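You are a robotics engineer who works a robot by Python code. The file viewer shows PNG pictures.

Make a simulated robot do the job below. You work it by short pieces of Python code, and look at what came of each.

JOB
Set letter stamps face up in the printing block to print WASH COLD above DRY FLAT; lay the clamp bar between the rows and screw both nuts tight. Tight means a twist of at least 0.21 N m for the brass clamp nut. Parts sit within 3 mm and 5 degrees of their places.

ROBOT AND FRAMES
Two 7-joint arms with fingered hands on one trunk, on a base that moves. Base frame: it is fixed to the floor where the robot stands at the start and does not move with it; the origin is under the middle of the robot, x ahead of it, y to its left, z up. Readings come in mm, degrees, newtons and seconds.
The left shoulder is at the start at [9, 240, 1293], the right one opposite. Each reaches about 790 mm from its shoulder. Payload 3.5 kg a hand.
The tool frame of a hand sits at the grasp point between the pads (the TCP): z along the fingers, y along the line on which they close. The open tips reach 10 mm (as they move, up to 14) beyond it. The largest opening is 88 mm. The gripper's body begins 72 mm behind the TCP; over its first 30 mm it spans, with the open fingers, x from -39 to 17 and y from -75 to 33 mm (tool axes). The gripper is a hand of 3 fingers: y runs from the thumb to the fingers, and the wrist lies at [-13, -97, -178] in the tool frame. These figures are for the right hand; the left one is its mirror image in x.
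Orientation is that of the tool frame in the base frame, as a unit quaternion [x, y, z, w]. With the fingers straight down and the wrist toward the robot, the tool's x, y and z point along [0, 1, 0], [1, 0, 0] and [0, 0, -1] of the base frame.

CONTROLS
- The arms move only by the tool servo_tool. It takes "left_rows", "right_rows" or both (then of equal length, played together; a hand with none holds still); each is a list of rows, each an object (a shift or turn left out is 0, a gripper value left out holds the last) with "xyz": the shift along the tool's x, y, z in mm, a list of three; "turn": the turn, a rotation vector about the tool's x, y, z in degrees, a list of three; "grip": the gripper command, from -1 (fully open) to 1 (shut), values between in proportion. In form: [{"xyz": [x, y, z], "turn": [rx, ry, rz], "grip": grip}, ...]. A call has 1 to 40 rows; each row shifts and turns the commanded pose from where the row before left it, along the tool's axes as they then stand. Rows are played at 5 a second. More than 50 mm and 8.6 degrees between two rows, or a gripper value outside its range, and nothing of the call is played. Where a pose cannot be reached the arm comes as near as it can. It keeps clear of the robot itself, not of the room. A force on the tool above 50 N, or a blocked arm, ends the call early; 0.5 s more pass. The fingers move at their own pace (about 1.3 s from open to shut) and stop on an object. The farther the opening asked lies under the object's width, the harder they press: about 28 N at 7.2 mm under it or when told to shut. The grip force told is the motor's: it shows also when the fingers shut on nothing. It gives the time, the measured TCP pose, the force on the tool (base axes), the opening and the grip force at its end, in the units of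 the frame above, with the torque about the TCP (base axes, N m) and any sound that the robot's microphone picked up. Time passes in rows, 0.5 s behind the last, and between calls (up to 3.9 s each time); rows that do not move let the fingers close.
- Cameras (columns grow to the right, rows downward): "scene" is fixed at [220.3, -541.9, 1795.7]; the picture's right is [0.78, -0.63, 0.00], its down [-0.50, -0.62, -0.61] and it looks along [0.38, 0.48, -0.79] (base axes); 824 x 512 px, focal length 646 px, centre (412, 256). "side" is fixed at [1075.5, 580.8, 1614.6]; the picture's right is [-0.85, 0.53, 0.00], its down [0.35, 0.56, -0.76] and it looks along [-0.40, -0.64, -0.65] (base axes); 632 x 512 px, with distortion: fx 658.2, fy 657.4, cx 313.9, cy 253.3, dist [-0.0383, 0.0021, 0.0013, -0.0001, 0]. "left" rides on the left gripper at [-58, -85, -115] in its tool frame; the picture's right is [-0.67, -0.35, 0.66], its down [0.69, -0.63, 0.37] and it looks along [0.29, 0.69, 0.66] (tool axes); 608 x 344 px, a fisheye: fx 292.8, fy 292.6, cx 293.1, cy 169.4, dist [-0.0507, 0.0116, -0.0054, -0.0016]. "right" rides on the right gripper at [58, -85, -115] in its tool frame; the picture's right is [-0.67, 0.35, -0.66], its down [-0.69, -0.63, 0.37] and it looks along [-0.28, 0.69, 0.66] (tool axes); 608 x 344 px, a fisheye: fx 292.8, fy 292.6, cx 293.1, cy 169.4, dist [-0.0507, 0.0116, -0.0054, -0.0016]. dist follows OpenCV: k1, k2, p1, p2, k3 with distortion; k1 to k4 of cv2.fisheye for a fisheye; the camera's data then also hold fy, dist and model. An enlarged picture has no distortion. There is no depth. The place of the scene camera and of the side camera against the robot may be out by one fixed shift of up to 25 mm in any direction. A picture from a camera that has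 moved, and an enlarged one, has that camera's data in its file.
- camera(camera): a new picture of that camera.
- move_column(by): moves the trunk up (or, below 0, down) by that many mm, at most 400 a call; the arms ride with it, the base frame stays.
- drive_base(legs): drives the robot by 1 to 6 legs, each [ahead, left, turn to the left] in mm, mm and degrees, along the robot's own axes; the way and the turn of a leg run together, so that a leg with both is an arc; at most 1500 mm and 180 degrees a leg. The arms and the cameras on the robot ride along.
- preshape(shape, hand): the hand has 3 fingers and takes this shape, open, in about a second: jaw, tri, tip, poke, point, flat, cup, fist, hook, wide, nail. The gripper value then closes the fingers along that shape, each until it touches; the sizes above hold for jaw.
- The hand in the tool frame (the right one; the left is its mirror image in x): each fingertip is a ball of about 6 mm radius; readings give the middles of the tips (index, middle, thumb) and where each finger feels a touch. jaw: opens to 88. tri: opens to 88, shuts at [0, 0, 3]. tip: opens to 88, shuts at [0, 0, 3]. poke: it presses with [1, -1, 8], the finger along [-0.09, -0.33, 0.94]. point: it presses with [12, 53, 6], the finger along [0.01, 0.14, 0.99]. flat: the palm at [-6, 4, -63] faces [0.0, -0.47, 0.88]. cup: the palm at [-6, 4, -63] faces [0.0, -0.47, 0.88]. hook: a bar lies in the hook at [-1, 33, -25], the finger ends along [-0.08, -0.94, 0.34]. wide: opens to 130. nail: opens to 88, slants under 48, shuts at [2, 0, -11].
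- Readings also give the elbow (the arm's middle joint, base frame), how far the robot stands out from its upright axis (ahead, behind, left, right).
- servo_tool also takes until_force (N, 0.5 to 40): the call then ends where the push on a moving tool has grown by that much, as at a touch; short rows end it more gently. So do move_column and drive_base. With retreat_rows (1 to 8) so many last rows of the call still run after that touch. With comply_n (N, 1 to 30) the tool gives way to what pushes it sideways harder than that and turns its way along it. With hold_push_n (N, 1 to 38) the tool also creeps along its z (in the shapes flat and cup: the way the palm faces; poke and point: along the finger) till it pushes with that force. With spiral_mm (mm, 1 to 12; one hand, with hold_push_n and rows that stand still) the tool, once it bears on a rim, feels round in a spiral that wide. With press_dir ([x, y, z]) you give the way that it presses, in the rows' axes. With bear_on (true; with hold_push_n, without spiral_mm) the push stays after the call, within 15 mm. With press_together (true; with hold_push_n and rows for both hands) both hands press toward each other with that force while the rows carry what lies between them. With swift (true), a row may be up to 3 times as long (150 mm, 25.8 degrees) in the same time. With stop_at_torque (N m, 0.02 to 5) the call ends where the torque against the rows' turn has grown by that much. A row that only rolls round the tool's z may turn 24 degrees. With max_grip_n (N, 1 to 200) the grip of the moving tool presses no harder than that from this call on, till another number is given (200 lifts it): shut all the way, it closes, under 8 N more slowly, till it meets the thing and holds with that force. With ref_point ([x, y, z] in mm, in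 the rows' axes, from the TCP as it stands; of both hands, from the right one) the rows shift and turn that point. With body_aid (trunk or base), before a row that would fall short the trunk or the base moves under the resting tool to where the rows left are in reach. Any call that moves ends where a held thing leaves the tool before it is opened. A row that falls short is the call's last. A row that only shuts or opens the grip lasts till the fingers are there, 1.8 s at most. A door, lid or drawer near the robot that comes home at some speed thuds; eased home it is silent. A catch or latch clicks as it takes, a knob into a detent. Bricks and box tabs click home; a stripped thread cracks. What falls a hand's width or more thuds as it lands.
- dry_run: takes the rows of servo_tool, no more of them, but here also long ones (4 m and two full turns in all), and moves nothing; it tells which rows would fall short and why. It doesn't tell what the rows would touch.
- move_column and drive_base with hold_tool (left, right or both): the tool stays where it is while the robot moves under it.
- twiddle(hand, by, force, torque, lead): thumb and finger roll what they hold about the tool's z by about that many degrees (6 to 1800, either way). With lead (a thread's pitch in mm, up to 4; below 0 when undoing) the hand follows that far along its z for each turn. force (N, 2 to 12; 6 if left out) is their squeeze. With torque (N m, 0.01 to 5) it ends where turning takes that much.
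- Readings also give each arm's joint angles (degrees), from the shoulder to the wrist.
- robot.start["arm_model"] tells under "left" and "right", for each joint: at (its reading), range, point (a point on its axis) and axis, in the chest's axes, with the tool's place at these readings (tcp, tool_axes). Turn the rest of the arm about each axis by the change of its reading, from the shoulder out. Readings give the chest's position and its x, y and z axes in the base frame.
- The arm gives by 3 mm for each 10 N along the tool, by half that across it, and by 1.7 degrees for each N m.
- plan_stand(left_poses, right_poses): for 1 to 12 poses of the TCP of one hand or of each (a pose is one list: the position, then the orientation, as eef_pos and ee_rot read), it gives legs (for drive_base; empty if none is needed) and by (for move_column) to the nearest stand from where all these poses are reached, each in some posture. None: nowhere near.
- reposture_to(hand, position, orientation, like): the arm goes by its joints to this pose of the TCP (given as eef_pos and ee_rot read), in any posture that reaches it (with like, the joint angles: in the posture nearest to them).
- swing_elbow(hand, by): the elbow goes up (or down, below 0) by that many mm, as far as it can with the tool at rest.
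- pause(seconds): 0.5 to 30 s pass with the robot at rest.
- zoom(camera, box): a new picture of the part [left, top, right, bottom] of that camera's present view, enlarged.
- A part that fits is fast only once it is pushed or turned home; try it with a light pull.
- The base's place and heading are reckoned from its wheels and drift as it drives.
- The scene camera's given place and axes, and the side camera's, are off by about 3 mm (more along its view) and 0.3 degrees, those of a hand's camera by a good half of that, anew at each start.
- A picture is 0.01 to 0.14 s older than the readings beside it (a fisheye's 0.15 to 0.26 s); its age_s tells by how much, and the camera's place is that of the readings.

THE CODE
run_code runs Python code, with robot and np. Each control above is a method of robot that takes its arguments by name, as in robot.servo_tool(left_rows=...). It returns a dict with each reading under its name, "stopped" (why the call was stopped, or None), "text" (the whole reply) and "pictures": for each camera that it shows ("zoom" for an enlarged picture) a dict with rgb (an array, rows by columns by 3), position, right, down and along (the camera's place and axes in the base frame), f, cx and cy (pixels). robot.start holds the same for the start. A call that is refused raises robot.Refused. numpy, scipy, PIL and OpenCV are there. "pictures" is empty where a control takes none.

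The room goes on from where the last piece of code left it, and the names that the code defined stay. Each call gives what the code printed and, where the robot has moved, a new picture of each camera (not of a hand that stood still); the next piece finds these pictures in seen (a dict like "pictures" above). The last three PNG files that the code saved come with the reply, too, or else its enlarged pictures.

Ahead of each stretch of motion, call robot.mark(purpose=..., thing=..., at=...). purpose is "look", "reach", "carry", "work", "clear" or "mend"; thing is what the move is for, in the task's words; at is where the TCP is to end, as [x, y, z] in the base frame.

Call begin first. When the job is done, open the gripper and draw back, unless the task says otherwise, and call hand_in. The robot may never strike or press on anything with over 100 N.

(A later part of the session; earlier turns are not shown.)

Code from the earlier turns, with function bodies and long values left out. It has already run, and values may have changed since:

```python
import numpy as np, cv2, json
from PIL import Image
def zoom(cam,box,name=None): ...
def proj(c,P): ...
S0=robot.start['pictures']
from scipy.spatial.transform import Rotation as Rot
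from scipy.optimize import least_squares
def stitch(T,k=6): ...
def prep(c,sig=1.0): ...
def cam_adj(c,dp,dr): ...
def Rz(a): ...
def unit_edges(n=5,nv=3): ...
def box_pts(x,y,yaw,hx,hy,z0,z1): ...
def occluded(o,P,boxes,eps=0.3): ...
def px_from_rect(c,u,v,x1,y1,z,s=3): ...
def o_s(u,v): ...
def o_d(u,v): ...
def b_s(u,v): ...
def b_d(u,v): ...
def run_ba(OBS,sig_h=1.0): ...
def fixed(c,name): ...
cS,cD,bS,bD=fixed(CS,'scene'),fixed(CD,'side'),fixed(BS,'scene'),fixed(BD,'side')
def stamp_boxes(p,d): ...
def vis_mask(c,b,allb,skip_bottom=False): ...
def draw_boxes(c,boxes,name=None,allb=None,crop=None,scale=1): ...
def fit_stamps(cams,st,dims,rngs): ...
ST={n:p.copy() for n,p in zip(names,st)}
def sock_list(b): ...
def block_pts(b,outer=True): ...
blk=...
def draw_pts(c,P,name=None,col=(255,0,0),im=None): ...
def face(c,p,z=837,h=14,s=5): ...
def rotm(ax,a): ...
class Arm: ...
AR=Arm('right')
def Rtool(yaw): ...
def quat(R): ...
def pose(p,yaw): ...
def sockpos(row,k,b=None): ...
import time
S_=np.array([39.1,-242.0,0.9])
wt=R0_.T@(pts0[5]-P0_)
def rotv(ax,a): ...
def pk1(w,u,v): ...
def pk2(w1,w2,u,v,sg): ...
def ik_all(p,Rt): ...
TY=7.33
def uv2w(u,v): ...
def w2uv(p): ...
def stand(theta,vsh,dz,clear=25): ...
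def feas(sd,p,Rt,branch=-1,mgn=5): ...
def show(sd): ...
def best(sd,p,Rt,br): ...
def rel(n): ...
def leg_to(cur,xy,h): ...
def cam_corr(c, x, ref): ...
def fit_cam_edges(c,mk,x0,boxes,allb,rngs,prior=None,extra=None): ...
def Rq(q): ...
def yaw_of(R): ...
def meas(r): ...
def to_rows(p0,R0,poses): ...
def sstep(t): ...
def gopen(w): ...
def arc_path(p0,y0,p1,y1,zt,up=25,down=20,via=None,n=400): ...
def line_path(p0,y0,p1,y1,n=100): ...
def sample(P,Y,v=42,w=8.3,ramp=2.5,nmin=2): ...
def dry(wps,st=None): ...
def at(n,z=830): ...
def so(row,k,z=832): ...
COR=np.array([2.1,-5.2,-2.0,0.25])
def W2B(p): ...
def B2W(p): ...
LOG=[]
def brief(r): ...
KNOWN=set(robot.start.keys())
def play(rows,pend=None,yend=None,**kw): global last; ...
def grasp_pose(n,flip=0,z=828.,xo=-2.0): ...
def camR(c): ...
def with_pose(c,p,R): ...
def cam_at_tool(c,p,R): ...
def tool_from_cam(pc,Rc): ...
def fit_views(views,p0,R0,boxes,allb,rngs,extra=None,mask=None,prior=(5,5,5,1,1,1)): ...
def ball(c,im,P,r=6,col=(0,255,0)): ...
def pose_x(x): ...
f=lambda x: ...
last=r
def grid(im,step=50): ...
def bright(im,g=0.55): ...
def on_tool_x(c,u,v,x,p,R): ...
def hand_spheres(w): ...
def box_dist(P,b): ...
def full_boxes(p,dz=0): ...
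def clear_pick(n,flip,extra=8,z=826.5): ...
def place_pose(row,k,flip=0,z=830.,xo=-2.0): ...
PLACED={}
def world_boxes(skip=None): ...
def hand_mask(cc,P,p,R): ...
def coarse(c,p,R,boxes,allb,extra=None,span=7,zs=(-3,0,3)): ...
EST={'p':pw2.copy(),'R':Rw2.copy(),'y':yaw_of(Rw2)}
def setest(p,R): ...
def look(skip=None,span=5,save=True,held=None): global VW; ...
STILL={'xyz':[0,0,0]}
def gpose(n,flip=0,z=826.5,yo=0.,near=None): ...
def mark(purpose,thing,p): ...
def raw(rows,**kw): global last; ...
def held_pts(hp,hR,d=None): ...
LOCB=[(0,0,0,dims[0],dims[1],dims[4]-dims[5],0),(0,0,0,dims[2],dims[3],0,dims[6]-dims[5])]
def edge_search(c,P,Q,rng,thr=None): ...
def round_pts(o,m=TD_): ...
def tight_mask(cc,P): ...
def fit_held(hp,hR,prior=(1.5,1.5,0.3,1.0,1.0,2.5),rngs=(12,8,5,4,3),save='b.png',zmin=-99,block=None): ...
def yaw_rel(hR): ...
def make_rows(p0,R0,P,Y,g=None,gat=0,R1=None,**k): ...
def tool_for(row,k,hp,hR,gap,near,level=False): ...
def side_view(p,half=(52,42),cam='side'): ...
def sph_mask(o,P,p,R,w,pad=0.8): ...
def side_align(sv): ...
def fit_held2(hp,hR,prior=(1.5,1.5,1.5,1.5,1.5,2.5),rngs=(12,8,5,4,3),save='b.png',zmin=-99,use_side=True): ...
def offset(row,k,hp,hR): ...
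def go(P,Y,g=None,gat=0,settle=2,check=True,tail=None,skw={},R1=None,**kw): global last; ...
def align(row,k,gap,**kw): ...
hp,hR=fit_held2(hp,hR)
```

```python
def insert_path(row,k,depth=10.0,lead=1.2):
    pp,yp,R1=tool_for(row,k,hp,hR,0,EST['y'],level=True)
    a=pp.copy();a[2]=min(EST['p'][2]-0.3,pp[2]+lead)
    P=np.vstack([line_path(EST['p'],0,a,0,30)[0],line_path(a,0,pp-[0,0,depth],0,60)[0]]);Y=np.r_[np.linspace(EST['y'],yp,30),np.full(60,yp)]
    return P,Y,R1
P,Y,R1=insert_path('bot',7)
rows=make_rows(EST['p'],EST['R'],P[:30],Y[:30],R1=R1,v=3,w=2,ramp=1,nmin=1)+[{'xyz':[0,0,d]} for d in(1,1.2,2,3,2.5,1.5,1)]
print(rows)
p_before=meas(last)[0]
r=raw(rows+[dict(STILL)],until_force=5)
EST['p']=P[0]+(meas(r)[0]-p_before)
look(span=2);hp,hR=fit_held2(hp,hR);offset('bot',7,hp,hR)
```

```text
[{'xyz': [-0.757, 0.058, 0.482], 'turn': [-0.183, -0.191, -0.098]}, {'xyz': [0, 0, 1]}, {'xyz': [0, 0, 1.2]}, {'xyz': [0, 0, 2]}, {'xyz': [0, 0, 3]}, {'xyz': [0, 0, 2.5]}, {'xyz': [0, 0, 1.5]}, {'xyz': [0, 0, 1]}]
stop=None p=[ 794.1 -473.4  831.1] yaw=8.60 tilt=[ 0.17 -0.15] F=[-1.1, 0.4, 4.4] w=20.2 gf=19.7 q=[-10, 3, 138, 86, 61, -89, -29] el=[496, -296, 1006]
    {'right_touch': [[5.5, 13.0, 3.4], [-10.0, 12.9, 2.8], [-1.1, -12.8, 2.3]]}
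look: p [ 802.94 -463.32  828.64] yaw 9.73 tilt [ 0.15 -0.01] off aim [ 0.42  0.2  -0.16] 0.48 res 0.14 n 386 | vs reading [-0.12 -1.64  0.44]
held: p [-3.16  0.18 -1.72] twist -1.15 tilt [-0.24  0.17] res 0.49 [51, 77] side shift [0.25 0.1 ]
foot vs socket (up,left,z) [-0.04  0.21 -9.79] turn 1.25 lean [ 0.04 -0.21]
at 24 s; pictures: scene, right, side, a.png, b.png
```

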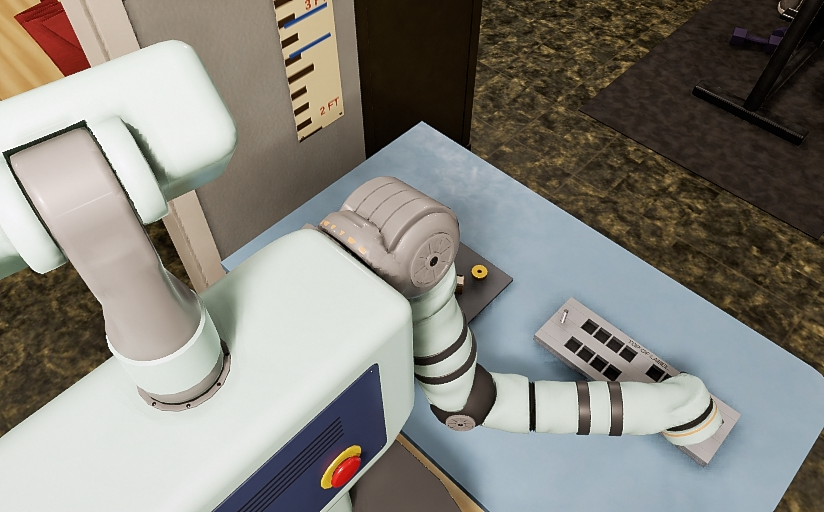

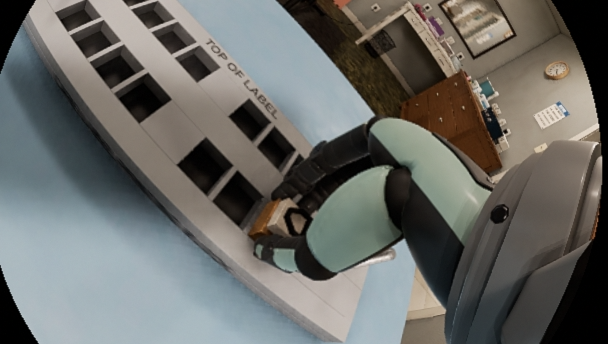

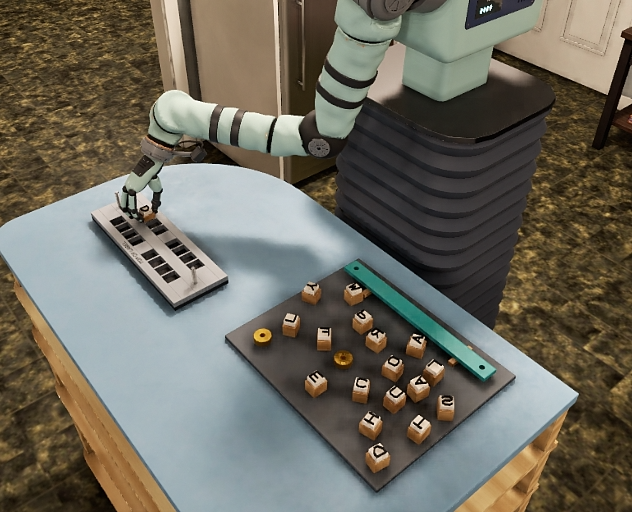

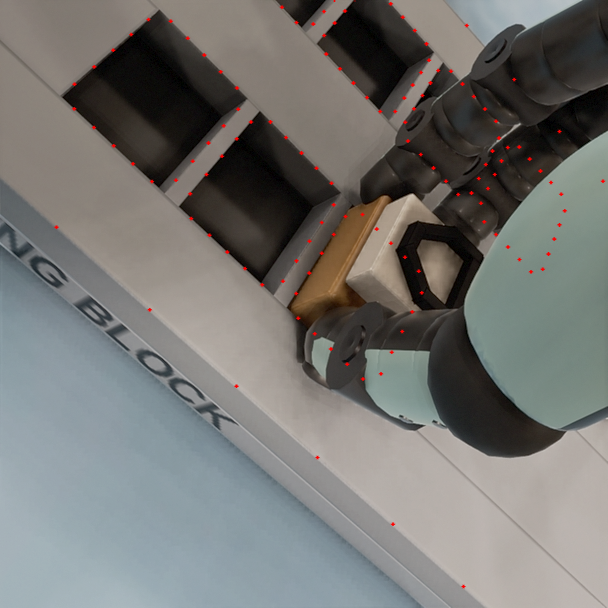

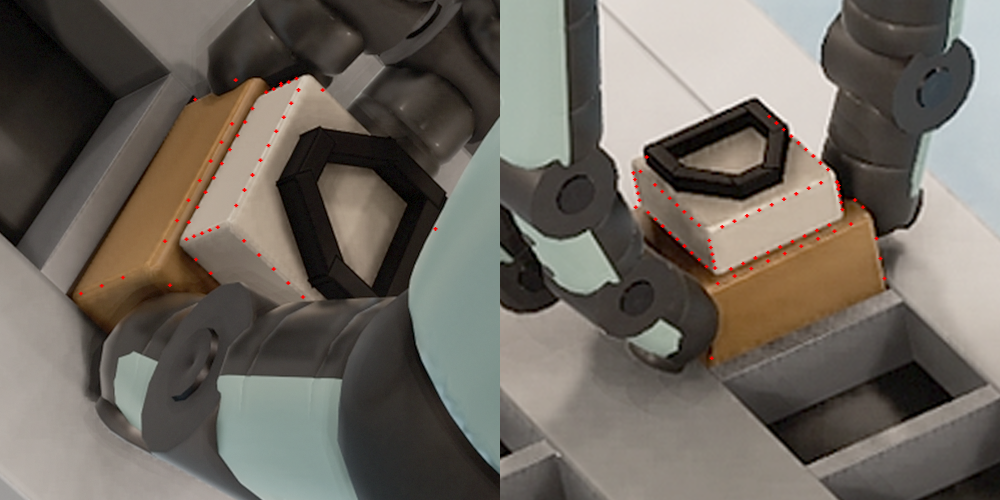

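```python
C={'p':EST['p']-[0,0,1.2],'R':Rz(-0.24)@EST['R'],'y':EST['y']-0.24}
def chain(steps,start=None):
    """dry run over (stamp, hand yaw relative to the table, row, k, place yaw) with long rows"""
    p,y=C['p'].copy(),C['y'];poses=[];tags=[]
    def add(pn,yn,tag):
        nonlocal p,y
        n=int(max(1,np.ceil(abs(yn-y)/70)))
        for i in range(1,n+1): poses.append((p+(np.array(pn)-p)*i/n,Rtool(y+(yn-y)*i/n),None));tags.append(tag)
        p,y=np.array(pn,float),yn
    add([p[0],p[1],900],y,'up')
    for n,ph,row,k,ps in steps:
        s=ST[n];add([s[0],s[1],900],ph+TY,n+' over');add([s[0],s[1],827],ph+TY,n+' grip');add([s[0],s[1],900],ph+TY,n+' lift')
        s=sockpos(row,k);add([s[0],s[1],900],ps+TY,n+' carry');add([s[0],s[1],829],ps+TY,n+' set');add([s[0],s[1],900],ps+TY,n+' off')
    t=robot.dry_run(right_rows=to_rows(C['p'],C['R'],poses))['text'].split('\n')[0]
    print([s[0] for s in steps],t[:230], '' if t.startswith('every') else list(enumerate(tags,1)))
PLAN=[('D1',-9,'top',0,180),('Y',115,'bot',5,0),('S',45,'top',6,0),('A1',81,'bot',1,90),('R',98,'bot',6,180),('W',172,'top',8,0),('L2',33,'bot',2,180),('H',106,'top',5,0),('F',48,'bot',3,180),('O',106,'top',2,0),('T',8,'bot',0,0),('L1',7,'top',1,0),('C',37,'top',3,0),('A2',-63,'top',7,0)]
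chain(PLAN[:2])
for s_ in PLAN[1:]: chain([s_])
```

```text
['D1', 'Y'] right hand would fall short: row 14, 15, 16 (row 14: the arm would meet the robot's body; short by 152.0 mm and 51.0 degrees; another posture of the arm reaches the last pose; with body_aid the robot looks for a place from which t [(1, 'up'), (2, 'D1 over'), (3, 'D1 grip'), (4, 'D1 lift'), (5, 'D1 carry'), (6, 'D1 carry'), (7, 'D1 carry'), (8, 'D1 set'), (9, 'D1 off'), (10, 'Y over'), (11, 'Y grip'), (12, 'Y lift'), (13, 'Y carry'), (14, 'Y carry'), (15, 'Y set'), (16, 'Y off')]
['Y'] every row is in reach 
['S'] every row is in reach 
['A1'] right hand would fall short: row 6, 7, 8 (row 6: joint 3, 6 at its end (1 is at the shoulder); short by 214.0 mm and 4.0 degrees; another posture of the arm reaches the last pose; with body_aid the robot looks for a place from whi [(1, 'up'), (2, 'A1 over'), (3, 'A1 over'), (4, 'A1 grip'), (5, 'A1 lift'), (6, 'A1 carry'), (7, 'A1 set'), (8, 'A1 off')]
['R'] right hand would fall short: row 6, 7 (row 6: joint 3, 6 at its end (1 is at the shoulder); short by 55.0 mm and 9.0 degrees; another posture of the arm reaches the last pose; with body_aid the robot looks for a place from which t [(1, 'up'), (2, 'R over'), (3, 'R over'), (4, 'R grip'), (5, 'R lift'), (6, 'R carry'), (7, 'R carry'), (8, 'R set'), (9, 'R off')]
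['W'] every row is in reach 
['L2'] every row is in reach 
['H'] every row is in reach 
['F'] right hand would fall short: row 5, 6, 7, 8 (row 5: joint 3, 6 at its end (1 is at the shoulder); short by 78.0 mm and 28.0 degrees; another posture of the arm reaches the last pose; with body_aid the robot looks for a place from  [(1, 'up'), (2, 'F over'), (3, 'F grip'), (4, 'F lift'), (5, 'F carry'), (6, 'F carry'), (7, 'F set'), (8, 'F off')]
['O'] every row is in reach 
['T'] every row is in reach 
['L1'] right hand would fall short: row 2, 3, 4, 5 (row 2: the arm would meet the robot's body; short by 251.0 mm and 2.0 degrees; another posture of the arm reaches the last pose; with body_aid the robot looks for a place from which the [(1, 'up'), (2, 'L1 over'), (3, 'L1 grip'), (4, 'L1 lift'), (5, 'L1 carry'), (6, 'L1 set'), (7, 'L1 off')]
['C'] every row is in reach 
['A2'] right hand would fall short: row 2, 3, 4, 5 (row 2: the arm would meet the robot's body; short by 200.0 mm and 22.0 degrees; another posture of the arm reaches the last pose; with body_aid the robot looks for a place from which th [(1, 'up'), (2, 'A2 over'), (3, 'A2 grip'), (4, 'A2 lift'), (5, 'A2 carry'), (6, 'A2 set'), (7, 'A2 off')]
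at 24 s; pictures: scene, side
```

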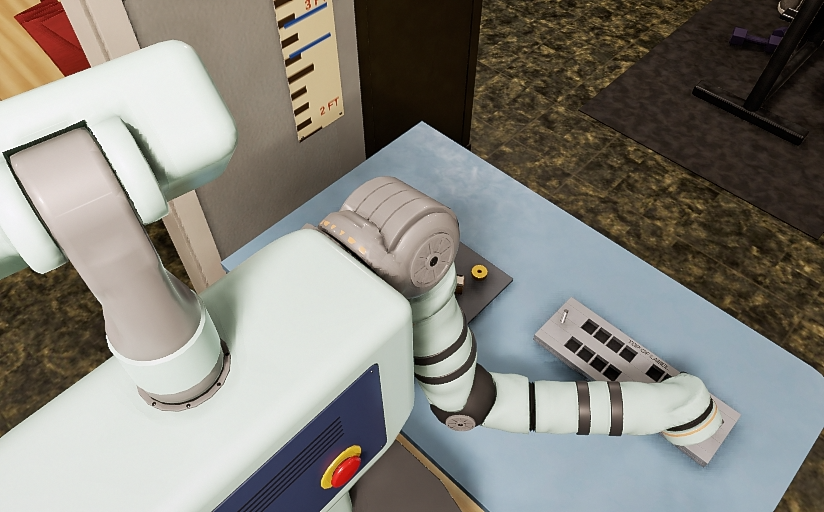

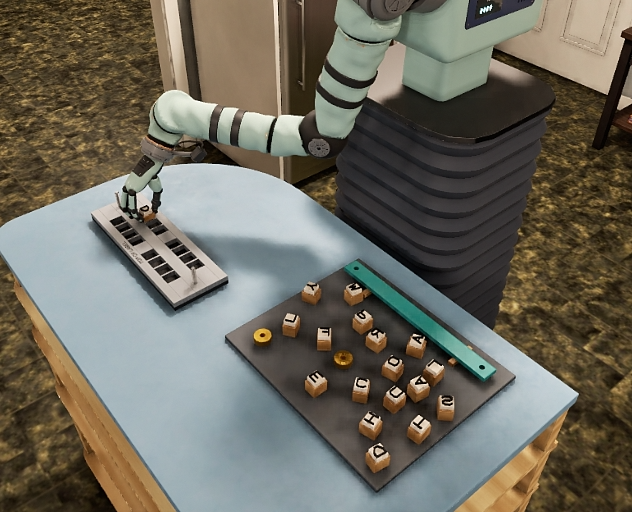

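```python
chp=np.array(last['chest position']);chR=np.array(last['chest axes']).T;U_,_,V_=np.linalg.svd(chR);chR=U_@V_
def w2c(p,R): return chR.T@(W2B(p)-chp),chR.T@Rz(-COR[3])@R
def track(q,P,Y,wts=np.ones(7),qn=None,kn=0.0,step=6):
    Ps,Ys=sample(P,Y,v=step*3,w=step*0.7,ramp=1);q=np.array(q,float);out=[q.copy()]
    for p,y in zip(Ps,Ys):
        pc,Rc=w2c(p,Rtool(y))
        for it in range(3):
            Pk,Rk,pts,axs=AR.fk(q);e=np.r_[pc-Pk,Rot.from_matrix(Rc@Rk.T).as_rotvec()*200]
            J=np.vstack([np.cross(axs,Pk-pts).T,axs.T*200]);Jp=(J/wts).T@np.linalg.inv((J/wts)@J.T+1*np.eye(6))
            dq=Jp@e
            if qn is not None and it==0: dq+=(np.eye(7)-Jp@J)@np.radians(qn-q)*kn
            q=q+np.degrees(dq)
        out.append(q.copy())
    return np.array(out)
def sample(P,Y,v=42,w=8.3,ramp=2.5,nmin=2):
    d=np.maximum(np.linalg.norm(np.diff(P,axis=0),axis=1)/v,np.abs(np.diff(Y))/w)+1e-9
    S=np.r_[0,np.cumsum(d)];L=S[-1]
    for N in range(nmin,400):
        k=np.arange(N)+.5;sp=np.minimum(1,np.minimum(k,N-k)/ramp)
        if sp.sum()>=L: break
    u=np.cumsum(sp)/sp.sum()*L
    return np.stack([np.interp(u,S,P[:,i]) for i in range(3)],1),np.interp(u,S,Y)
P,Y=arc_path([754,11.1,826.6],101.46,[803,-464,845],10.3,905,up=32,down=25)
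q0=[-11.2,12.6,58.2,91.4,78.5,-94.4,-36.0];print('real',[-10.7,2.9,139.4,89.3,63.2,-93.3,-26.9])
print(track(q0,P,Y)[-1])
for kn in(0.01,0.03,0.1): print(kn,track(q0,P,Y,qn=AR.rg.mean(1),kn=kn)[-1],track(q0,P,Y,qn=AR.at,kn=kn)[-1])
P,Y=line_path(B2W([399.4,139.8,1077.9]),97.7,[753,23,875.7],101.9,200);s=np.linspace(0,1,200);P[:,:2]=P[0,:2]+np.outer(1-(1-s)**1.6,P[-1,:2]-P[0,:2])
print('real',[-11.6,15.4,57.4,98.7,82.4,-101.9,-25.0]);print(track([18.6,-7.0,7.6,139.5,65.7,-162.8,64.8],P,Y)[-1])
P,Y=line_path([753,23,875.7],101.9,[754,11.1,826.6],101.46);print('real',q0);print(track([-11.6,15.4,57.4,98.7,82.4,-101.9,-25.0],P,Y)[-1])
```

```text
real [-10.7, 2.9, 139.4, 89.3, 63.2, -93.3, -26.9]
[-35.04 -10.74  99.93  90.15  72.1  -67.48 -13.53]
0.01 [-44.6  -11.21  85.95  90.19  73.65 -58.01  -9.91] [-32.56 -10.25 103.58  90.12  71.59 -69.92 -14.5 ]
0.03 [-59.56  -7.27  63.6   89.9   74.89 -41.79  -3.6 ] [-30.23  -9.64 107.06  90.07  71.06 -72.24 -15.45]
0.1 [-79.6   13.81  26.41  88.88  52.9   -9.04  33.1 ] [-30.9   -9.83 106.05  90.09  71.22 -71.56 -15.17]
real [-11.6, 15.4, 57.4, 98.7, 82.4, -101.9, -25.0]
[  -6.55   12.32   63.24   98.66   80.74 -108.27  -26.62]
real [-11.2, 12.6, 58.2, 91.4, 78.5, -94.4, -36.0]
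[-10.51  12.17  59.01  91.1   78.07 -95.02 -36.62]
at 24 s; pictures: none, as the robot has not moved
```

```python
def postures(p,y,br=-1):
    q,el,mg=ik_all(*w2c(np.array(p,float),Rtool(y)));m=(q[:,5]*br>5)&(mg>2);return q[m],el[m],mg[m]
def qstats(Q):
    el=np.array([AR.fk(q)[2][3] for q in Q[::2]]);mg=np.minimum(Q-AR.rg[:,0],AR.rg[:,1]-Q)
    return dict(ely=int(el[:,1].max()),elz=(int(el[:,2].min()+1292),int(el[:,2].max()+1292)),mg=int(mg.min()),j=int(mg.min(0).argmin()+1),q6=int(Q[:,5].max()),q2=int(Q[:,1].min()))
def tray_p(n,z=827): return np.array([ST[n][0],ST[n][1],z])
def sock_p(row,k,z=829): s=sockpos(row,k);return np.array([s[0],s[1],z])
def sim(q,plan,via=None,verbose=True,start=None):
    prev=start
    for n,ph,row,k,ps in plan:
        a,b=tray_p(n,850),sock_p(row,k,850);Q=[]
        if prev is not None: Q.append(track(q,*arc_path(prev[0],prev[1],a,ph+TY,905,10,10,via),step=12));q=Q[-1][-1]
        qa=q.copy();Q.append(track(q,*arc_path(a,ph+TY,b,ps+TY,905,10,10,via),step=12));q=Q[-1][-1];prev=(b,ps+TY)
        if verbose: print('  %-3s'%n,qa.round().astype(int),q.round().astype(int),qstats(np.vstack(Q)))
    return q
q,el,mg=postures(tray_p('D1',850),-9+TY)
for a,b,c in zip(q,el,mg):
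    if c>10 and round(a[0])%9==0: print(a.round(),(b+[0,0,1292]).round(),round(c))
```

```text
[  18.   22.   22.   71.   11. -104.  110.] [ 163. -358. 1041.] 45
[ 27.   8.  47.  71. -17. -91.  90.] [ 202. -292. 1040.] 31
[ 36.   2.  65.  71. -34. -80.  77.] [ 235. -257. 1057.] 25
[ 45.  -1.  82.  72. -49. -69.  68.] [ 265. -237. 1082.] 22
[ 54.  -1.  97.  72. -62. -58.  61.] [ 292. -227. 1112.] 22
[ 63.   1. 114.  71. -77. -46.  56.] [ 316. -228. 1148.] 24
[ 72.   7. 132.  71. -99. -32.  56.] [ 338. -243. 1191.] 15
[  18.   50.  -22.   71.   52. -105.  141.] [ 150. -461. 1114.] 31
[ 27.  62. -47.  71.  66. -97. 149.] [ 170. -486. 1165.] 23
[ 36.  66. -65.  71.  72. -89. 153.] [ 188. -491. 1197.] 19
[ 45.  68. -82.  72.  77. -82. 155.] [ 206. -490. 1221.] 17
[ 54.  68. -97.  72.  81. -76. 156.] [ 225. -483. 1242.] 16
[  63.   66. -114.   71.   86.  -68.  157.] [ 245. -472. 1261.] 15
[  72.   62. -132.   71.   92.  -58.  158.] [ 270. -452. 1279.] 14
at 24 s; pictures: none, as the robot has not moved
```

```python
t=time.time()
for q_,via in(([18,22,22,71,11,-104,110],None),([16,36,0,71,33,-108,127],None),([16,36,0,71,33,-108,127],[70,9])):
    pc,Rc=w2c(tray_p('D1',850),Rtool(-9+TY));q_=AR.ik(pc,Rc,q_)[0];print(q_,via);sim(q_,PLAN,via)
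print(time.time()-t)
```

```text
[  17.99   22.02   21.87   70.5    10.61 -104.12  110.28] None
  D1  [  18   22   22   70   11 -104  110] [ -47   50   28   61  134 -117 -119] {'ely': -357, 'elz': (1026, 1204), 'mg': 10, 'j': 1, 'q6': -41, 'q2': 21}
  Y   [-55  30  22 115  97 -57 -50] [-64  -6  53 100  55 -39  24] {'ely': -179, 'elz': (1138, 1212), 'mg': -11, 'j': 1, 'q6': -36, 'q2': -6}
  S   [  3   6  20 100  12 -83  52] [-60   2  57  88  65 -40  15] {'ely': -168, 'elz': (991, 1149), 'mg': 0, 'j': 1, 'q6': -39, 'q2': -10}
  A1  [-11  22  16 104  47 -72  16] [-61  17  48  84 125 -74 -73] {'ely': -210, 'elz': (1017, 1175), 'mg': 0, 'j': 1, 'q6': -39, 'q2': -1}
  R   [-32  27  17 115  65 -63  -6] [ -58   37   37   56  126 -117 -138] {'ely': -298, 'elz': (1059, 1228), 'mg': -3, 'j': 1, 'q6': -58, 'q2': 16}
  W   [-36  45   9 111 111 -89 -68] [-71  13  42  77  85 -22   1] {'ely': -224, 'elz': (1117, 1229), 'mg': -11, 'j': 1, 'q6': -22, 'q2': 4}
  L2  [-40   7  29 122  27 -68  51] [ -60   45   26   72  132 -106 -125] {'ely': -226, 'elz': (1051, 1252), 'mg': -13, 'j': 1, 'q6': -11, 'q2': 3}
  H   [ -8  63  -9  78 103 -42 -31] [-72  15  36  92  46 -26  48] {'ely': -273, 'elz': (1149, 1247), 'mg': -12, 'j': 1, 'q6': -22, 'q2': 14}
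  F   [-39  24  16 121  28 -64  55] [-58  80 -34  69 -36  69 -28] {'ely': -259, 'elz': (1071, 1368), 'mg': -23, 'j': 1, 'q6': 69, 'q2': 12}
  O   [ -6  84 -43 105  36 -12  43] [-74  27  23 102  20 -35  93] {'ely': -329, 'elz': (1223, 1367), 'mg': -15, 'j': 1, 'q6': 69, 'q2': 27}
  T   [   9   34   -6   86   33 -109  122] [-74  28  17 115  12 -49 110] {'ely': -329, 'elz': (1043, 1248), 'mg': -12, 'j': 1, 'q6': -34, 'q2': 27}
  L1  [   0   21   -5  104   26 -124  130] [-74  32  20 105  17 -40 103] {'ely': -329, 'elz': (1005, 1255), 'mg': -12, 'j': 1, 'q6': -39, 'q2': 18}
  C   [-18  52  -7 107  32 -78 100] [-78  31  19  99  12 -28 103] {'ely': -342, 'elz': (1109, 1281), 'mg': -17, 'j': 1, 'q6': -28, 'q2': 31}
  A2  [  16  -11   33   93   24 -165  188] [-80  30  17  82 -10  -6 113] {'ely': -181, 'elz': (991, 1315), 'mg': -24, 'j': 1, 'q6': -5, 'q2': -13}
[  15.26   36.32    0.77   70.3    33.26 -108.48  127.38] None
  D1  [  15   36    1   70   33 -108  127] [-45  81 -33  61 -45  80 -21] {'ely': -415, 'elz': (1067, 1350), 'mg': -8, 'j': 1, 'q6': 79, 'q2': 36}
  Y   [-60  79 -12 114  42   8   0] [-71   1  42 100  48 -31  36] {'ely': -206, 'elz': (1173, 1367), 'mg': -23, 'j': 1, 'q6': 79, 'q2': 0}
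  S   [  1  13  13  99  16 -85  60] [-68   9  44  88  61 -29  25] {'ely': -189, 'elz': (996, 1187), 'mg': -7, 'j': 1, 'q6': -28, 'q2': -3}
  A1  [-13  32   9 104  47 -66  25] [-66  23  39  83 133 -65 -80] {'ely': -233, 'elz': (1040, 1223), 'mg': -7, 'j': 1, 'q6': -28, 'q2': 5}
  R   [-35  42   7 115  61 -49   3] [ -62   43   25   56  133 -107 -144] {'ely': -320, 'elz': (1104, 1261), 'mg': -8, 'j': 1, 'q6': -36, 'q2': 22}
  W   [-37  58   1 111 113 -72 -74] [-79  28  19  77 132  -1 -34] {'ely': -261, 'elz': (1163, 1280), 'mg': -20, 'j': 1, 'q6': 0, 'q2': 15}
  L2  [-46  77 -18 122 156  66 -75] [ -60   45   26   72  132 -106 -125] {'ely': -324, 'elz': (1199, 1353), 'mg': -28, 'j': 1, 'q6': 66, 'q2': 27}
  H   [ -8  63 -10  78 103 -42 -31] [-72  15  35  92  45 -25  48] {'ely': -273, 'elz': (1150, 1249), 'mg': -12, 'j': 1, 'q6': -22, 'q2': 14}
  F   [-39  24  16 121  28 -64  55] [-58  80 -34  69 -36  69 -28] {'ely': -260, 'elz': (1072, 1367), 'mg': -23, 'j': 1, 'q6': 69, 'q2': 12}
  O   [ -6  84 -43 105  36 -12  43] [-74  27  23 102  20 -35  93] {'ely': -329, 'elz': (1223, 1367), 'mg': -15, 'j': 1, 'q6': 69, 'q2': 27}
  T   [   9   34   -6   86   33 -109  122] [-74  28  17 115  12 -49 110] {'ely': -329, 'elz': (1043, 1248), 'mg': -12, 'j': 1, 'q6': -34, 'q2': 27}
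  L1  [   0   21   -5  104   26 -124  130] [-74  32  20 105  17 -40 103] {'ely': -329, 'elz': (1005, 1255), 'mg': -12, 'j': 1, 'q6': -39, 'q2': 18}
  C   [-18  52  -7 107  32 -78 100] [-78  31  19  99  12 -28 103] {'ely': -343, 'elz': (1109, 1282), 'mg': -17, 'j': 1, 'q6': -28, 'q2': 31}
  A2  [  16  -11   33   93   25 -165  188] [-80  30  17  82 -10  -6 113] {'ely': -181, 'elz': (991, 1315), 'mg': -24, 'j': 1, 'q6': -5, 'q2': -13}
[  15.26   36.32    0.77   70.3    33.26 -108.48  127.38] [70, 9]
  D1  [  15   36    1   70   33 -108  127] [  678   762 -4279  1501   212  -949 -3266] {'ely': 51, 'elz': (1067, 1383), 'mg': -4223, 'j': 3, 'q6': 344, 'q2': -908}
  Y   [  699   711 -4253  1556   190  -955 -3191] [  718   722 -4180  1540   180  -986 -3138] {'ely': -216, 'elz': (993, 1157), 'mg': -4131, 'j': 3, 'q6': -941, 'q2': 710}
  S   [  769   695 -4226  1541   140 -1021 -3109] [  714   732 -4180  1528   177  -988 -3139] {'ely': -113, 'elz': (990, 1096), 'mg': -4079, 'j': 3, 'q6': -974, 'q2': 694}
  A1  [  747   703 -4243  1546   157  -986 -3151] [  694   725 -4221  1524   193  -949 -3207] {'ely': -170, 'elz': (992, 1030), 'mg': -4097, 'j': 3, 'q6': -943, 'q2': 702}
  R   [  729   702 -4246  1557   166  -964 -3175] [  666   752 -4271  1497   207  -951 -3285] {'ely': -175, 'elz': (991, 1170), 'mg': -4124, 'j': 3, 'q6': -934, 'q2': 702}
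  W   [  696   732 -4286  1552   184  -937 -3221] [  711   742 -4167  1517   170  -985 -3153] {'ely': -287, 'elz': (1017, 1174), 'mg': -4139, 'j': 3, 'q6': -929, 'q2': 724}
  L2  [  761   706 -4193  1563   163  -992 -3150] [  673   749 -4269  1513   198  -941 -3274] {'ely': -172, 'elz': (994, 1131), 'mg': -4122, 'j': 3, 'q6': -930, 'q2': 705}
  H   [  746   730 -4242  1519   159  -967 -3181] [  724   739 -4170  1532   165  -983 -3150] {'ely': -309, 'elz': (1007, 1136), 'mg': -4122, 'j': 3, 'q6': -929, 'q2': 729}
  F   [  761   702 -4200  1562   161  -988 -3157] [  672   748 -4267  1510   195  -940 -3279] {'ely': -153, 'elz': (994, 1133), 'mg': -4120, 'j': 3, 'q6': -926, 'q2': 701}
  O   [  742   709 -4240  1546   154  -958 -3187] [  736   738 -4172  1542   160  -985 -3149] {'ely': -206, 'elz': (997, 1138), 'mg': -4120, 'j': 3, 'q6': -924, 'q2': 709}
  T   [  802   720 -4176  1527   103 -1065 -3066] [  746   728 -4171  1555   163  -985 -3147] {'ely': -174, 'elz': (1016, 1236), 'mg': -4045, 'j': 3, 'q6': -978, 'q2': 716}
  L1  [  810   706 -4167  1545   139 -1067 -3092] [  741   738 -4173  1545   158  -987 -3148] {'ely': -100, 'elz': (1017, 1254), 'mg': -4039, 'j': 3, 'q6': -978, 'q2': 705}
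  C   [  778   707 -4199  1549   150 -1015 -3137] [  733   740 -4169  1539   160  -983 -3152] {'ely': -160, 'elz': (1017, 1121), 'mg': -4053, 'j': 3, 'q6': -973, 'q2': 707}
  A2  [  813   751 -4127  1533   157 -1124 -3055] [  715   741 -4168  1522   168  -984 -3152] {'ely': -247, 'elz': (1013, 1368), 'mg': -4032, 'j': 3, 'q6': -976, 'q2': 730}
2.3701953887939453
at 24 s; pictures: none, as the robot has not moved
```

```python
SH=B2W(chp+chR@S_)[:2];print('shoulder',SH)
def swing(p0,y0,p1,y1,zt=905,up=28,down=14,bulge=0,ys=0.,n=300):
    """lift, swing the wrist round the shoulder, come down; ys shifts the turn earlier (<0) or later (>0)"""
    p0=np.array(p0,float);p1=np.array(p1,float);a=p0+[0,0,up];b=p1+[0,0,down]
    w0=(a+Rtool(y0)@wt)[:2]-SH;w1=(b+Rtool(y1)@wt)[:2]-SH
    t=np.linspace(0,1,n);h=sstep(t);hy=h**(2.**ys) if ys>=0 else 1-(1-h)**(2.**-ys)
    Y=y0+(y1-y0)*hy;a0,a1=np.arctan2(w0[1],w0[0]),np.arctan2(w1[1],w1[0])
    if bulge is None: xy=a[:2]+np.outer(h,b[:2]-a[:2])
    else:
        r=np.linalg.norm(w0)+(np.linalg.norm(w1)-np.linalg.norm(w0))*h+bulge*4*h*(1-h);an=a0+(a1-a0)*h
        xy=SH+np.c_[r*np.cos(an),r*np.sin(an)]-np.array([(Rtool(y)@wt)[:2] for y in Y])
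    k=0.25
    z=np.where(t<k,a[2]+(zt-a[2])*np.sin(np.pi/2*np.clip(t/k,0,1)),np.where(t>1-k,b[2]+(zt-b[2])*np.sin(np.pi/2*np.clip((1-t)/k,0,1)),zt))
    s=np.linspace(0,1,20)[:,None]
    return np.vstack([p0+(a-p0)*s,np.c_[xy,z],b+(p1-b)*s]),np.r_[np.full(20,y0),Y,np.full(20,y1)]
def dry_paths(paths):
    poses=[];cuts=[];per=min(13,40//len(paths))
    for P,Y in paths:
        d=np.maximum(np.linalg.norm(np.diff(P,axis=0),axis=1)/42,np.abs(np.diff(Y))/8.3)+1e-9;S=np.r_[0,np.cumsum(d)]
        for u in np.linspace(0,S[-1],per+1)[1:]: poses.append((np.array([np.interp(u,S,P[:,i]) for i in range(3)]),Rtool(np.interp(u,S,Y)),None))
    t=robot.dry_run(right_rows=to_rows(C['p'],C['R'],poses))['text'].split('\n')[0]
    if t.startswith('every'): return len(paths),t
    import re
    return (int(re.search(r'row (\d+)',t).group(1))-1)//per,t
VARS=[dict(bulge=None),dict(bulge=0),dict(bulge=0,ys=-1),dict(bulge=0,ys=1),dict(bulge=45),dict(bulge=-45),dict(bulge=45,ys=-1),dict(bulge=45,ys=1),dict(bulge=90),dict(bulge=-45,ys=-1),dict(bulge=-45,ys=1)]
def find_route(stops,verbose=True,vars_=None,limit=60):
    """stops: list of (position, yaw); depth-first search over the path variants"""
    vars_=vars_ or VARS;cnt=[0];bestd=[0,'']
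    def rec(paths,vs):
        i=len(paths)
        if i==len(stops): return vs
        p0,y0=(C['p'],C['y']) if i==0 else stops[i-1]
        for v in vars_:
            if cnt[0]>=limit: return None
            pa=swing(p0,y0,*stops[i],**v);cnt[0]+=1;k,t=dry_paths(paths+[pa])
            if k>i:
                r=rec(paths+[pa],vs+[v])
                if r is not None: return r
            elif i>=bestd[0]: bestd[:]=[i,t[:140]]
        return None
    r=rec([],[])
    if verbose: print('route',r,cnt[0],'' if r else bestd)
    return r
def stops_for(steps):
    out=[]
    for n,ph,row,k,ps in steps: out+=[(tray_p(n),ph+TY),(sock_p(row,k),ps+TY)]
    return out
t=time.time();route=find_route(stops_for(PLAN[:2]));print(time.time()-t)
```

```text
shoulder [ 460.59 -212.53]
route None 60 [2, 'right hand would fall short: row 35, 36, 37, 38, 39 (row 35: joint 3, 6 at its end (1 is at the shoulder); short by 10.0 mm and 3.0 degrees;']
84.79582166671753
at 24 s; pictures: scene, side
```

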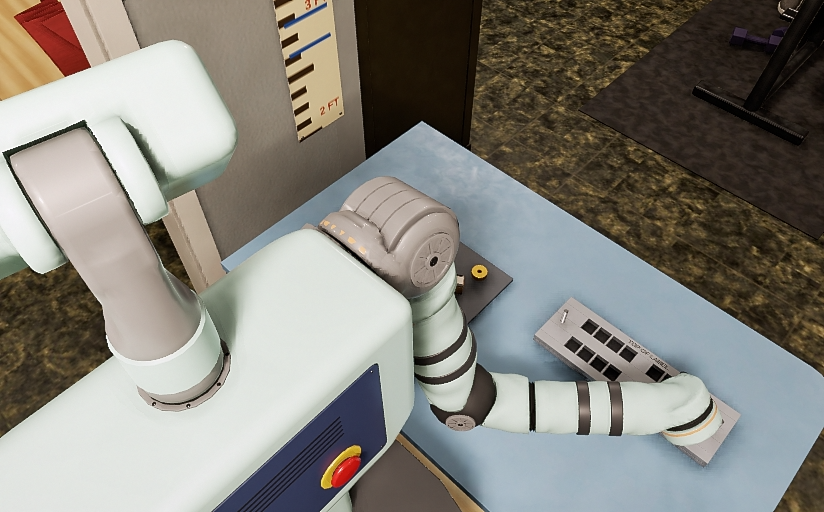

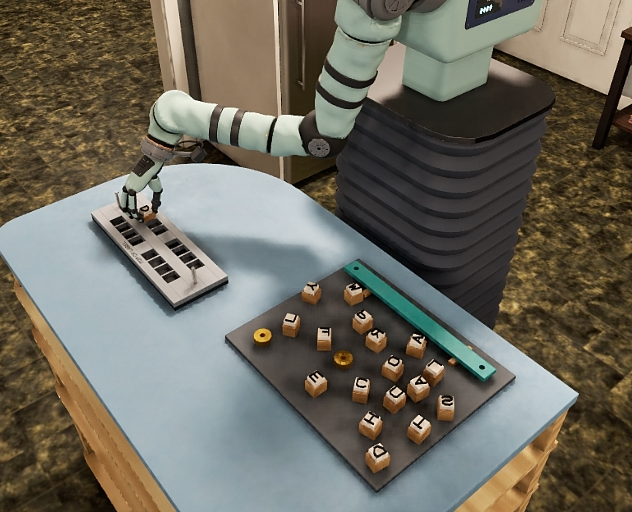

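```python
def manifold(tag,p,y):
    q,el,mg=postures(p,y);pc,Rc=w2c(np.array(p,float),Rtool(y));w=pc+Rc@wt-S_;a=w/np.linalg.norm(w);d=np.array([0,0,-1.]);d-=a*(a@d);d/=np.linalg.norm(d);s=np.cross(d,a)*-1
    sw=np.degrees(np.arctan2((el-S_)@s,(el-S_)@d));o=np.argsort(sw);lastv=-999;print(tag)
    for i in o:
        if sw[i]-lastv>17 and abs(sw[i])<100: print('   sw %4d'%sw[i],q[i].round().astype(int),(el[i]+[0,0,1292]).round().astype(int));lastv=sw[i]
manifold('b5 0',sock_p('bot',5),TY);manifold('t7 0',sock_p('top',7),TY);manifold('b0 0',sock_p('bot',0),TY);manifold('t2 0',sock_p('top',2),TY);manifold('b1 90',sock_p('bot',1),TY+90);manifold('b3 180',sock_p('bot',3),TY+180);manifold('Y',tray_p('Y'),TY+115);manifold('L1',tray_p('L1'),TY+7);manifold('A2',tray_p('A2'),TY-63)
```

```text
b5 0
   sw  -89 [-63  -5  50  96  53 -35  24] [-227 -196 1136]
   sw  -71 [-51 -12  68  97  59 -47  10] [-185 -178 1090]
   sw  -51 [-36 -14  89  97  61 -59  -1] [-132 -179 1047]
   sw  -32 [-21 -12 110  97  61 -72 -10] [ -76 -198 1015]
   sw  -14 [ -9  -6 127  97  59 -82 -18] [ -26 -232  997]
   sw    3 [  0   3 143  96  54 -91 -27] [  16 -277  993]
   sw   99 [   0   69 -143   96    2  -92  -97] [  16 -516 1167]
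t7 0
   sw  -93 [-63   7  50  79  73 -30   7] [-238 -254 1148]
   sw  -76 [-54   1  66  79  72 -42   0] [-210 -239 1108]
   sw  -56 [-42  -2  86  80  69 -55  -7] [-169 -237 1067]
   sw  -36 [-30  -1 105  79  65 -67 -14] [-125 -252 1035]
   sw  -14 [-18   5 125  79  59 -78 -22] [ -75 -285 1015]
   sw    6 [ -9  14 143  79  51 -87 -31] [ -34 -330 1012]
   sw   95 [  -9   65 -143   79   -5  -85  -89] [ -20 -505 1155]
b0 0
   sw  -92 [-63   7  32 111  21 -49  76] [-234 -247 1141]
   sw  -74 [-54  -5  45 112  29 -53  55] [-197 -204 1096]
   sw  -56 [-42 -14  61 112  35 -58  37] [-145 -176 1057]
   sw  -39 [-27 -19  80 113  39 -64  21] [ -84 -165 1025]
   sw  -19 [ -9 -18 102 113  42 -72   6] [ -11 -174 1002]
   sw   -1 [  6 -13 121 112  43 -79  -8] [  55 -200  994]
   sw   16 [ 18  -3 137 112  41 -85 -22] [ 114 -243  999]
t2 0
   sw  -94 [-63  12  38  99  33 -39  62] [-237 -274 1149]
   sw  -76 [-54   2  51  99  41 -47  42] [-206 -241 1103]
   sw  -58 [-42  -5  68 100  45 -55  27] [-159 -220 1059]
   sw  -38 [-27  -8  88 100  48 -65  12] [ -98 -217 1022]
   sw  -18 [-12  -7 107 100  47 -74  -1] [ -33 -233  999]
   sw    0 [  0  -1 123  99  45 -81 -12] [  23 -262  991]
   sw   22 [ 12  11 141  99  40 -88 -27] [  84 -315 1003]
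b1 90
   sw  -93 [-60  19  44  80 127 -70 -78] [-228 -315 1149]
   sw  -74 [-51  11  59  80 117 -86 -70] [-202 -291 1105]
   sw  -53 [ -39    6   78   80  110 -105  -64] [-158 -281 1061]
   sw  -33 [ -27    5   96   80  105 -123  -59] [-109 -287 1030]
   sw  -12 [ -15    9  114   80  101 -142  -54] [ -55 -309 1012]
   sw    5 [  -6   14  129   80   99 -160  -49] [ -13 -338 1010]
b3 180
   sw  -99 [ -54   38   33   65  125 -114 -127] [-186 -410 1163]
   sw  -82 [ -48   31   47   65  119 -130 -120] [-176 -388 1128]
   sw  -61 [ -39   24   64   66  115 -151 -110] [-149 -370 1088]
   sw   29 [   3   32  135   65   20 -157 -157] [  35 -418 1047]
Y
   sw  -92 [-54  33  17 110  97 -50 -55] [-193 -384 1145]
   sw  -73 [-48  18  28 111  95 -70 -52] [-182 -323 1094]
   sw  -52 [-39   5  42 111  93 -91 -51] [-144 -268 1049]
   sw  -33 [ -27   -6   57  112   93 -111  -50] [ -86 -227 1016]
   sw  -13 [ -12  -12   76  112   94 -131  -48] [ -15 -204  997]
   sw    3 [   3  -13   94  112   96 -150  -46] [  53 -200  994]
L1
   sw  -80 [  18   55  -50  101   60 -116  169] [ 140 -471 1121]
   sw  -57 [   6   42  -29  101   47 -122  155] [  96 -431 1063]
   sw  -32 [   0   24  -10  100   28 -120  134] [  68 -361 1016]
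   sw   -1 [   0    1   10  100    0 -106  105] [  68 -255  992]
   sw   21 [  6 -15  29 101 -19 -90  83] [  94 -175 1003]
A2
   sw  -97 [  36   59  -69   90  112 -117 -127] [ 202 -469 1168]
   sw  -80 [  24   53  -50   89  111 -136 -121] [ 169 -459 1124]
   sw  -61 [  15   43  -31   89  116 -161 -109] [ 140 -432 1078]
   sw   32 [  21  -16   44   89   -4 -140  165] [ 160 -170 1023]
   sw   98 [ 72 -21 125  90 -82 -74 124] [ 293 -108 1167]
at 24 s; pictures: none, as the robot has not moved
```

```python
def play_path(P,Y,long,R1=None,g=None,gat=0,head=None,tail=None,settle=2,check=True,skw={},**kw):
    """long: the path starts at the commanded pose C; else at the seen pose EST (a relative correction)"""
    global last
    S=C if long else EST
    rows=make_rows(S['p'],S['R'],P,Y,g=g,gat=gat,R1=R1,**skw)
    if check:
        t=robot.dry_run(right_rows=rows[:40])['text'].split('\n')[0]
        if not t.startswith('every row'): raise RuntimeError(t)
    allr=(head or [])+rows+(tail or [])+[dict(STILL) for _ in range(settle)]
    r=robot.servo_tool(right_rows=allr,**kw);last=r;LOG.append(r)
    advance(allr)
    EST.update(p=P[-1].copy(),R=Rtool(Y[-1]) if R1 is None else R1,y=float(Y[-1]))
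    print(len(allr),'rows',brief(r),'| reading-aim',B2W(meas(r)[0])-EST['p'])
    ex={k:v for k,v in r.items() if k not in KNOWN and 'allow a turn' not in k and not k.startswith('left') and k not in('right_touch','right_mean force')}
    if ex: print('   ',ex)
    return r
def advance(rows):
    for w in rows:
        C['p']=C['p']+C['R']@np.array(w.get('xyz',[0,0,0]),float);C['R']=C['R']@Rot.from_rotvec(np.radians(w.get('turn',[0,0,0]))).as_matrix()
        y=yaw_of(C['R']);C['y']=y+360*round((C['y']-y)/360)
def blend(a=0.35):
    e=EST['p']-C['p'];rv=Rot.from_matrix(EST['R']@C['R'].T).as_rotvec();print('   seen-commanded',e,np.degrees(rv))
    C['p']=C['p']+a*e;C['R']=Rot.from_rotvec(a*rv).as_matrix()@C['R'];y=yaw_of(C['R']);C['y']=y+360*round((C['y']-y)/360)
def set_placed(n,row,k):
    s=sockpos(row,k);PLACED[n]=(np.array([s[0],s[1],blk[2]]),2.2)
def grip_of(n,ph):
    flip=90*round((ph-rel(n))/90);return flip,(26. if flip%180==0 else 22.)
def reach(n,ph,var,wrel=None,yo=0.,extra=7.):
    flip,w=grip_of(n,ph);pg,yg=gpose(n,flip,yo=yo,near=ph+TY)
    head=None
    if wrel:
        mark('clear','letter stamp set in the block',C['p']+[0,0,30]);raw([{'grip':gopen(wrel)}])
    P,Y=swing(C['p'],C['y'],pg+[0,0,26],yg,**var)
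    mark('reach','letter stamp '+n[0],pg)
    play_path(P,Y,True,g=gopen(w+extra),gat=4)
    look(span=6);blend()
    return pg,yg
set_placed('D2','bot',7)
cur=('Y',115,'bot',5,0)
route=find_route(stops_for([cur]),limit=14)
pg,yg=reach(cur[0],cur[1],route[0],wrel=33)
```

```text
route [{'bulge': None}, {'bulge': None}] 2 
stop=None p=[ 794.  -474.7  829.6] yaw=8.60 tilt=[ 0.09 -0.07] F=[0.0, 0.0, 0.9] w=36.5 gf=8.2 q=[-10, 3, 138, 86, 61, -89, -29] el=[496, -296, 1006]
    {'right_mean force': [-0.17, -0.22, 2.12], 'right_touch': [[9.0, 26.4, 9.9], [-4.6, 24.1, 10.2], None]}
20 rows stop=stopped in row 2 (right hand): the held thing left the tool; the commanded pose is now the measured one p=[ 794.  -475.6  832.6] yaw=8.60 tilt=[ 0.09 -0.07] F=[0.4, 0.4, 0.5] w=33.5 gf=0.0 q=[-11, 3, 138, 87, 62, -90, -28] el=[496, -297, 1004] | reading-aim [ 163.08 -351.11  -22.8 ]
    {'stopped in row 2 (right hand)': 'the held thing left the tool; the commanded pose is now the measured one'}
look: p [ 635.92 -117.14  856.46] yaw 124.02 tilt [-1.25  0.83] off aim [-3.99 -4.37  3.96] 1.66 res 0.49 n 72 | vs reading [-167.07  346.74   26.76]
   seen-commanded [-3.98 -4.37  3.96] [0.85 1.23 1.67]
at 26 s; pictures: scene, right, side, a.png
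```

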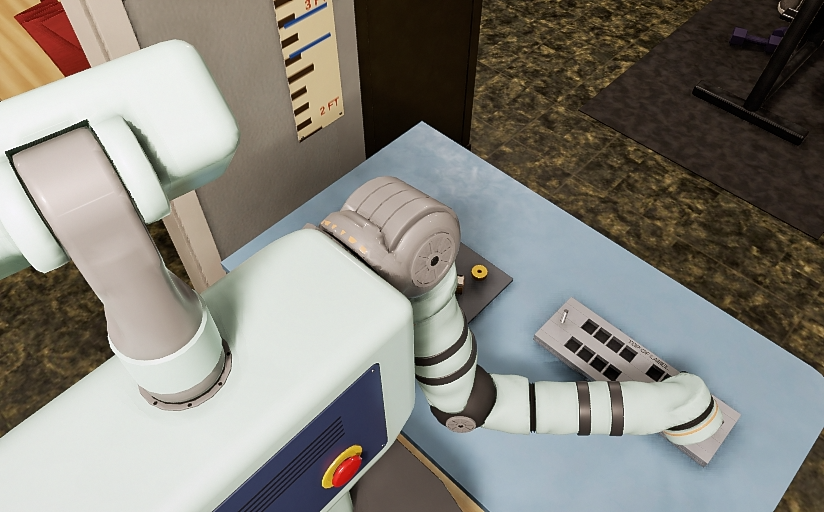

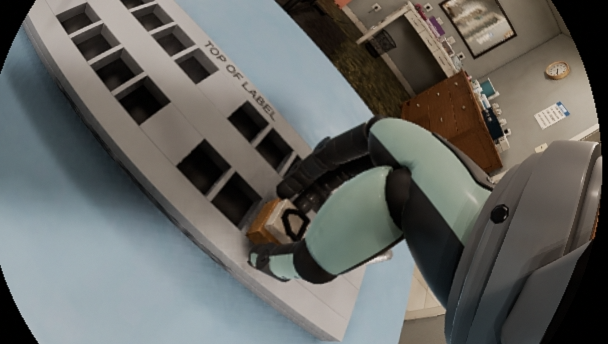

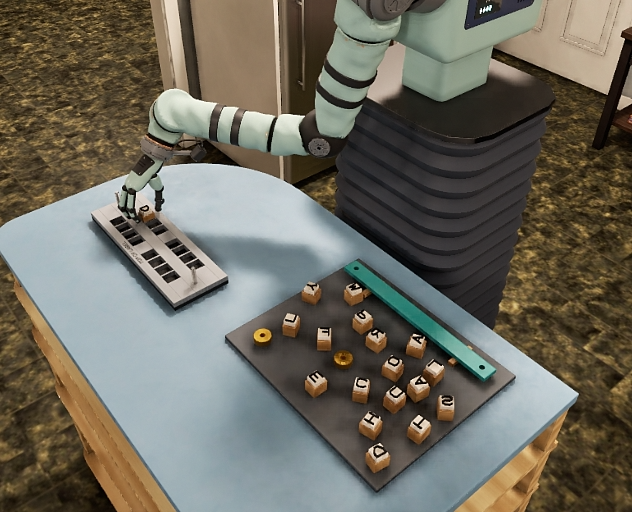

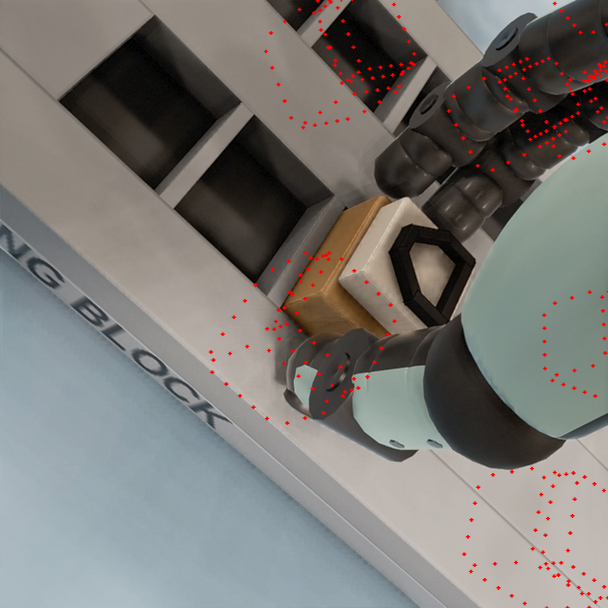

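```python
COR[1]-=1.4
def from_reading(ynear):
    p,R=meas(last);R=Rz(COR[3])@R;y=yaw_of(R);EST.update(p=B2W(p),R=R,y=y+360*round((ynear-y)/360))
def sync(): C.update(p=EST['p'].copy(),R=EST['R'].copy(),y=EST['y'])
_pp=play_path
def play_path(P,Y,long,allow_stop=False,**kw):
    y0=C['y'];r=_pp(P,Y,long,**kw)
    if r['stopped']:
        from_reading(0.5*(y0+Y[-1]));sync()
        if not allow_stop: raise RuntimeError(r['stopped'])
    return r
from_reading(9);look(span=3);sync()
def gpose(n,flip=0,z=827.5,yo=0.,near=None):
    y=ST[n][2]+flip
    if near is not None: y+=360*round((near-y)/360)
    return np.array([ST[n][0],ST[n][1],z])+Rtool(y)@[2,yo,0],y
pg,yg=reach(cur[0],cur[1],route[0])
```

```text
look: p [ 802.29 -463.36  831.4 ] yaw 9.77 tilt [-0.01  0.03] off aim [-0.7   1.92  1.7 ] 0.19 res 0.14 n 437 | vs reading [-0.7   1.92  1.7 ]
20 rows stop=None p=[ 639.1 -119.9  854.2] yaw=120.96 tilt=[-0.02 -0.36] F=[0.5, -1.4, -0.2] w=32.0 gf=0.1 q=[-4, -13, 86, 117, 103, -149, -37] el=[420, -249, 993] | reading-aim [ 2.16  0.5  -2.2 ]
look: p [ 642.25 -112.11  851.25] yaw 122.23 tilt [-0.22 -0.47] off aim [ 2.34  0.65 -2.25] -0.12 res 0.35 n 225 | vs reading [ 0.18  0.15 -0.05]
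   seen-commanded [ 2.36  0.66 -2.25] [-0.47  0.22 -0.13]
at 31 s; pictures: scene, right, side, a.png
```

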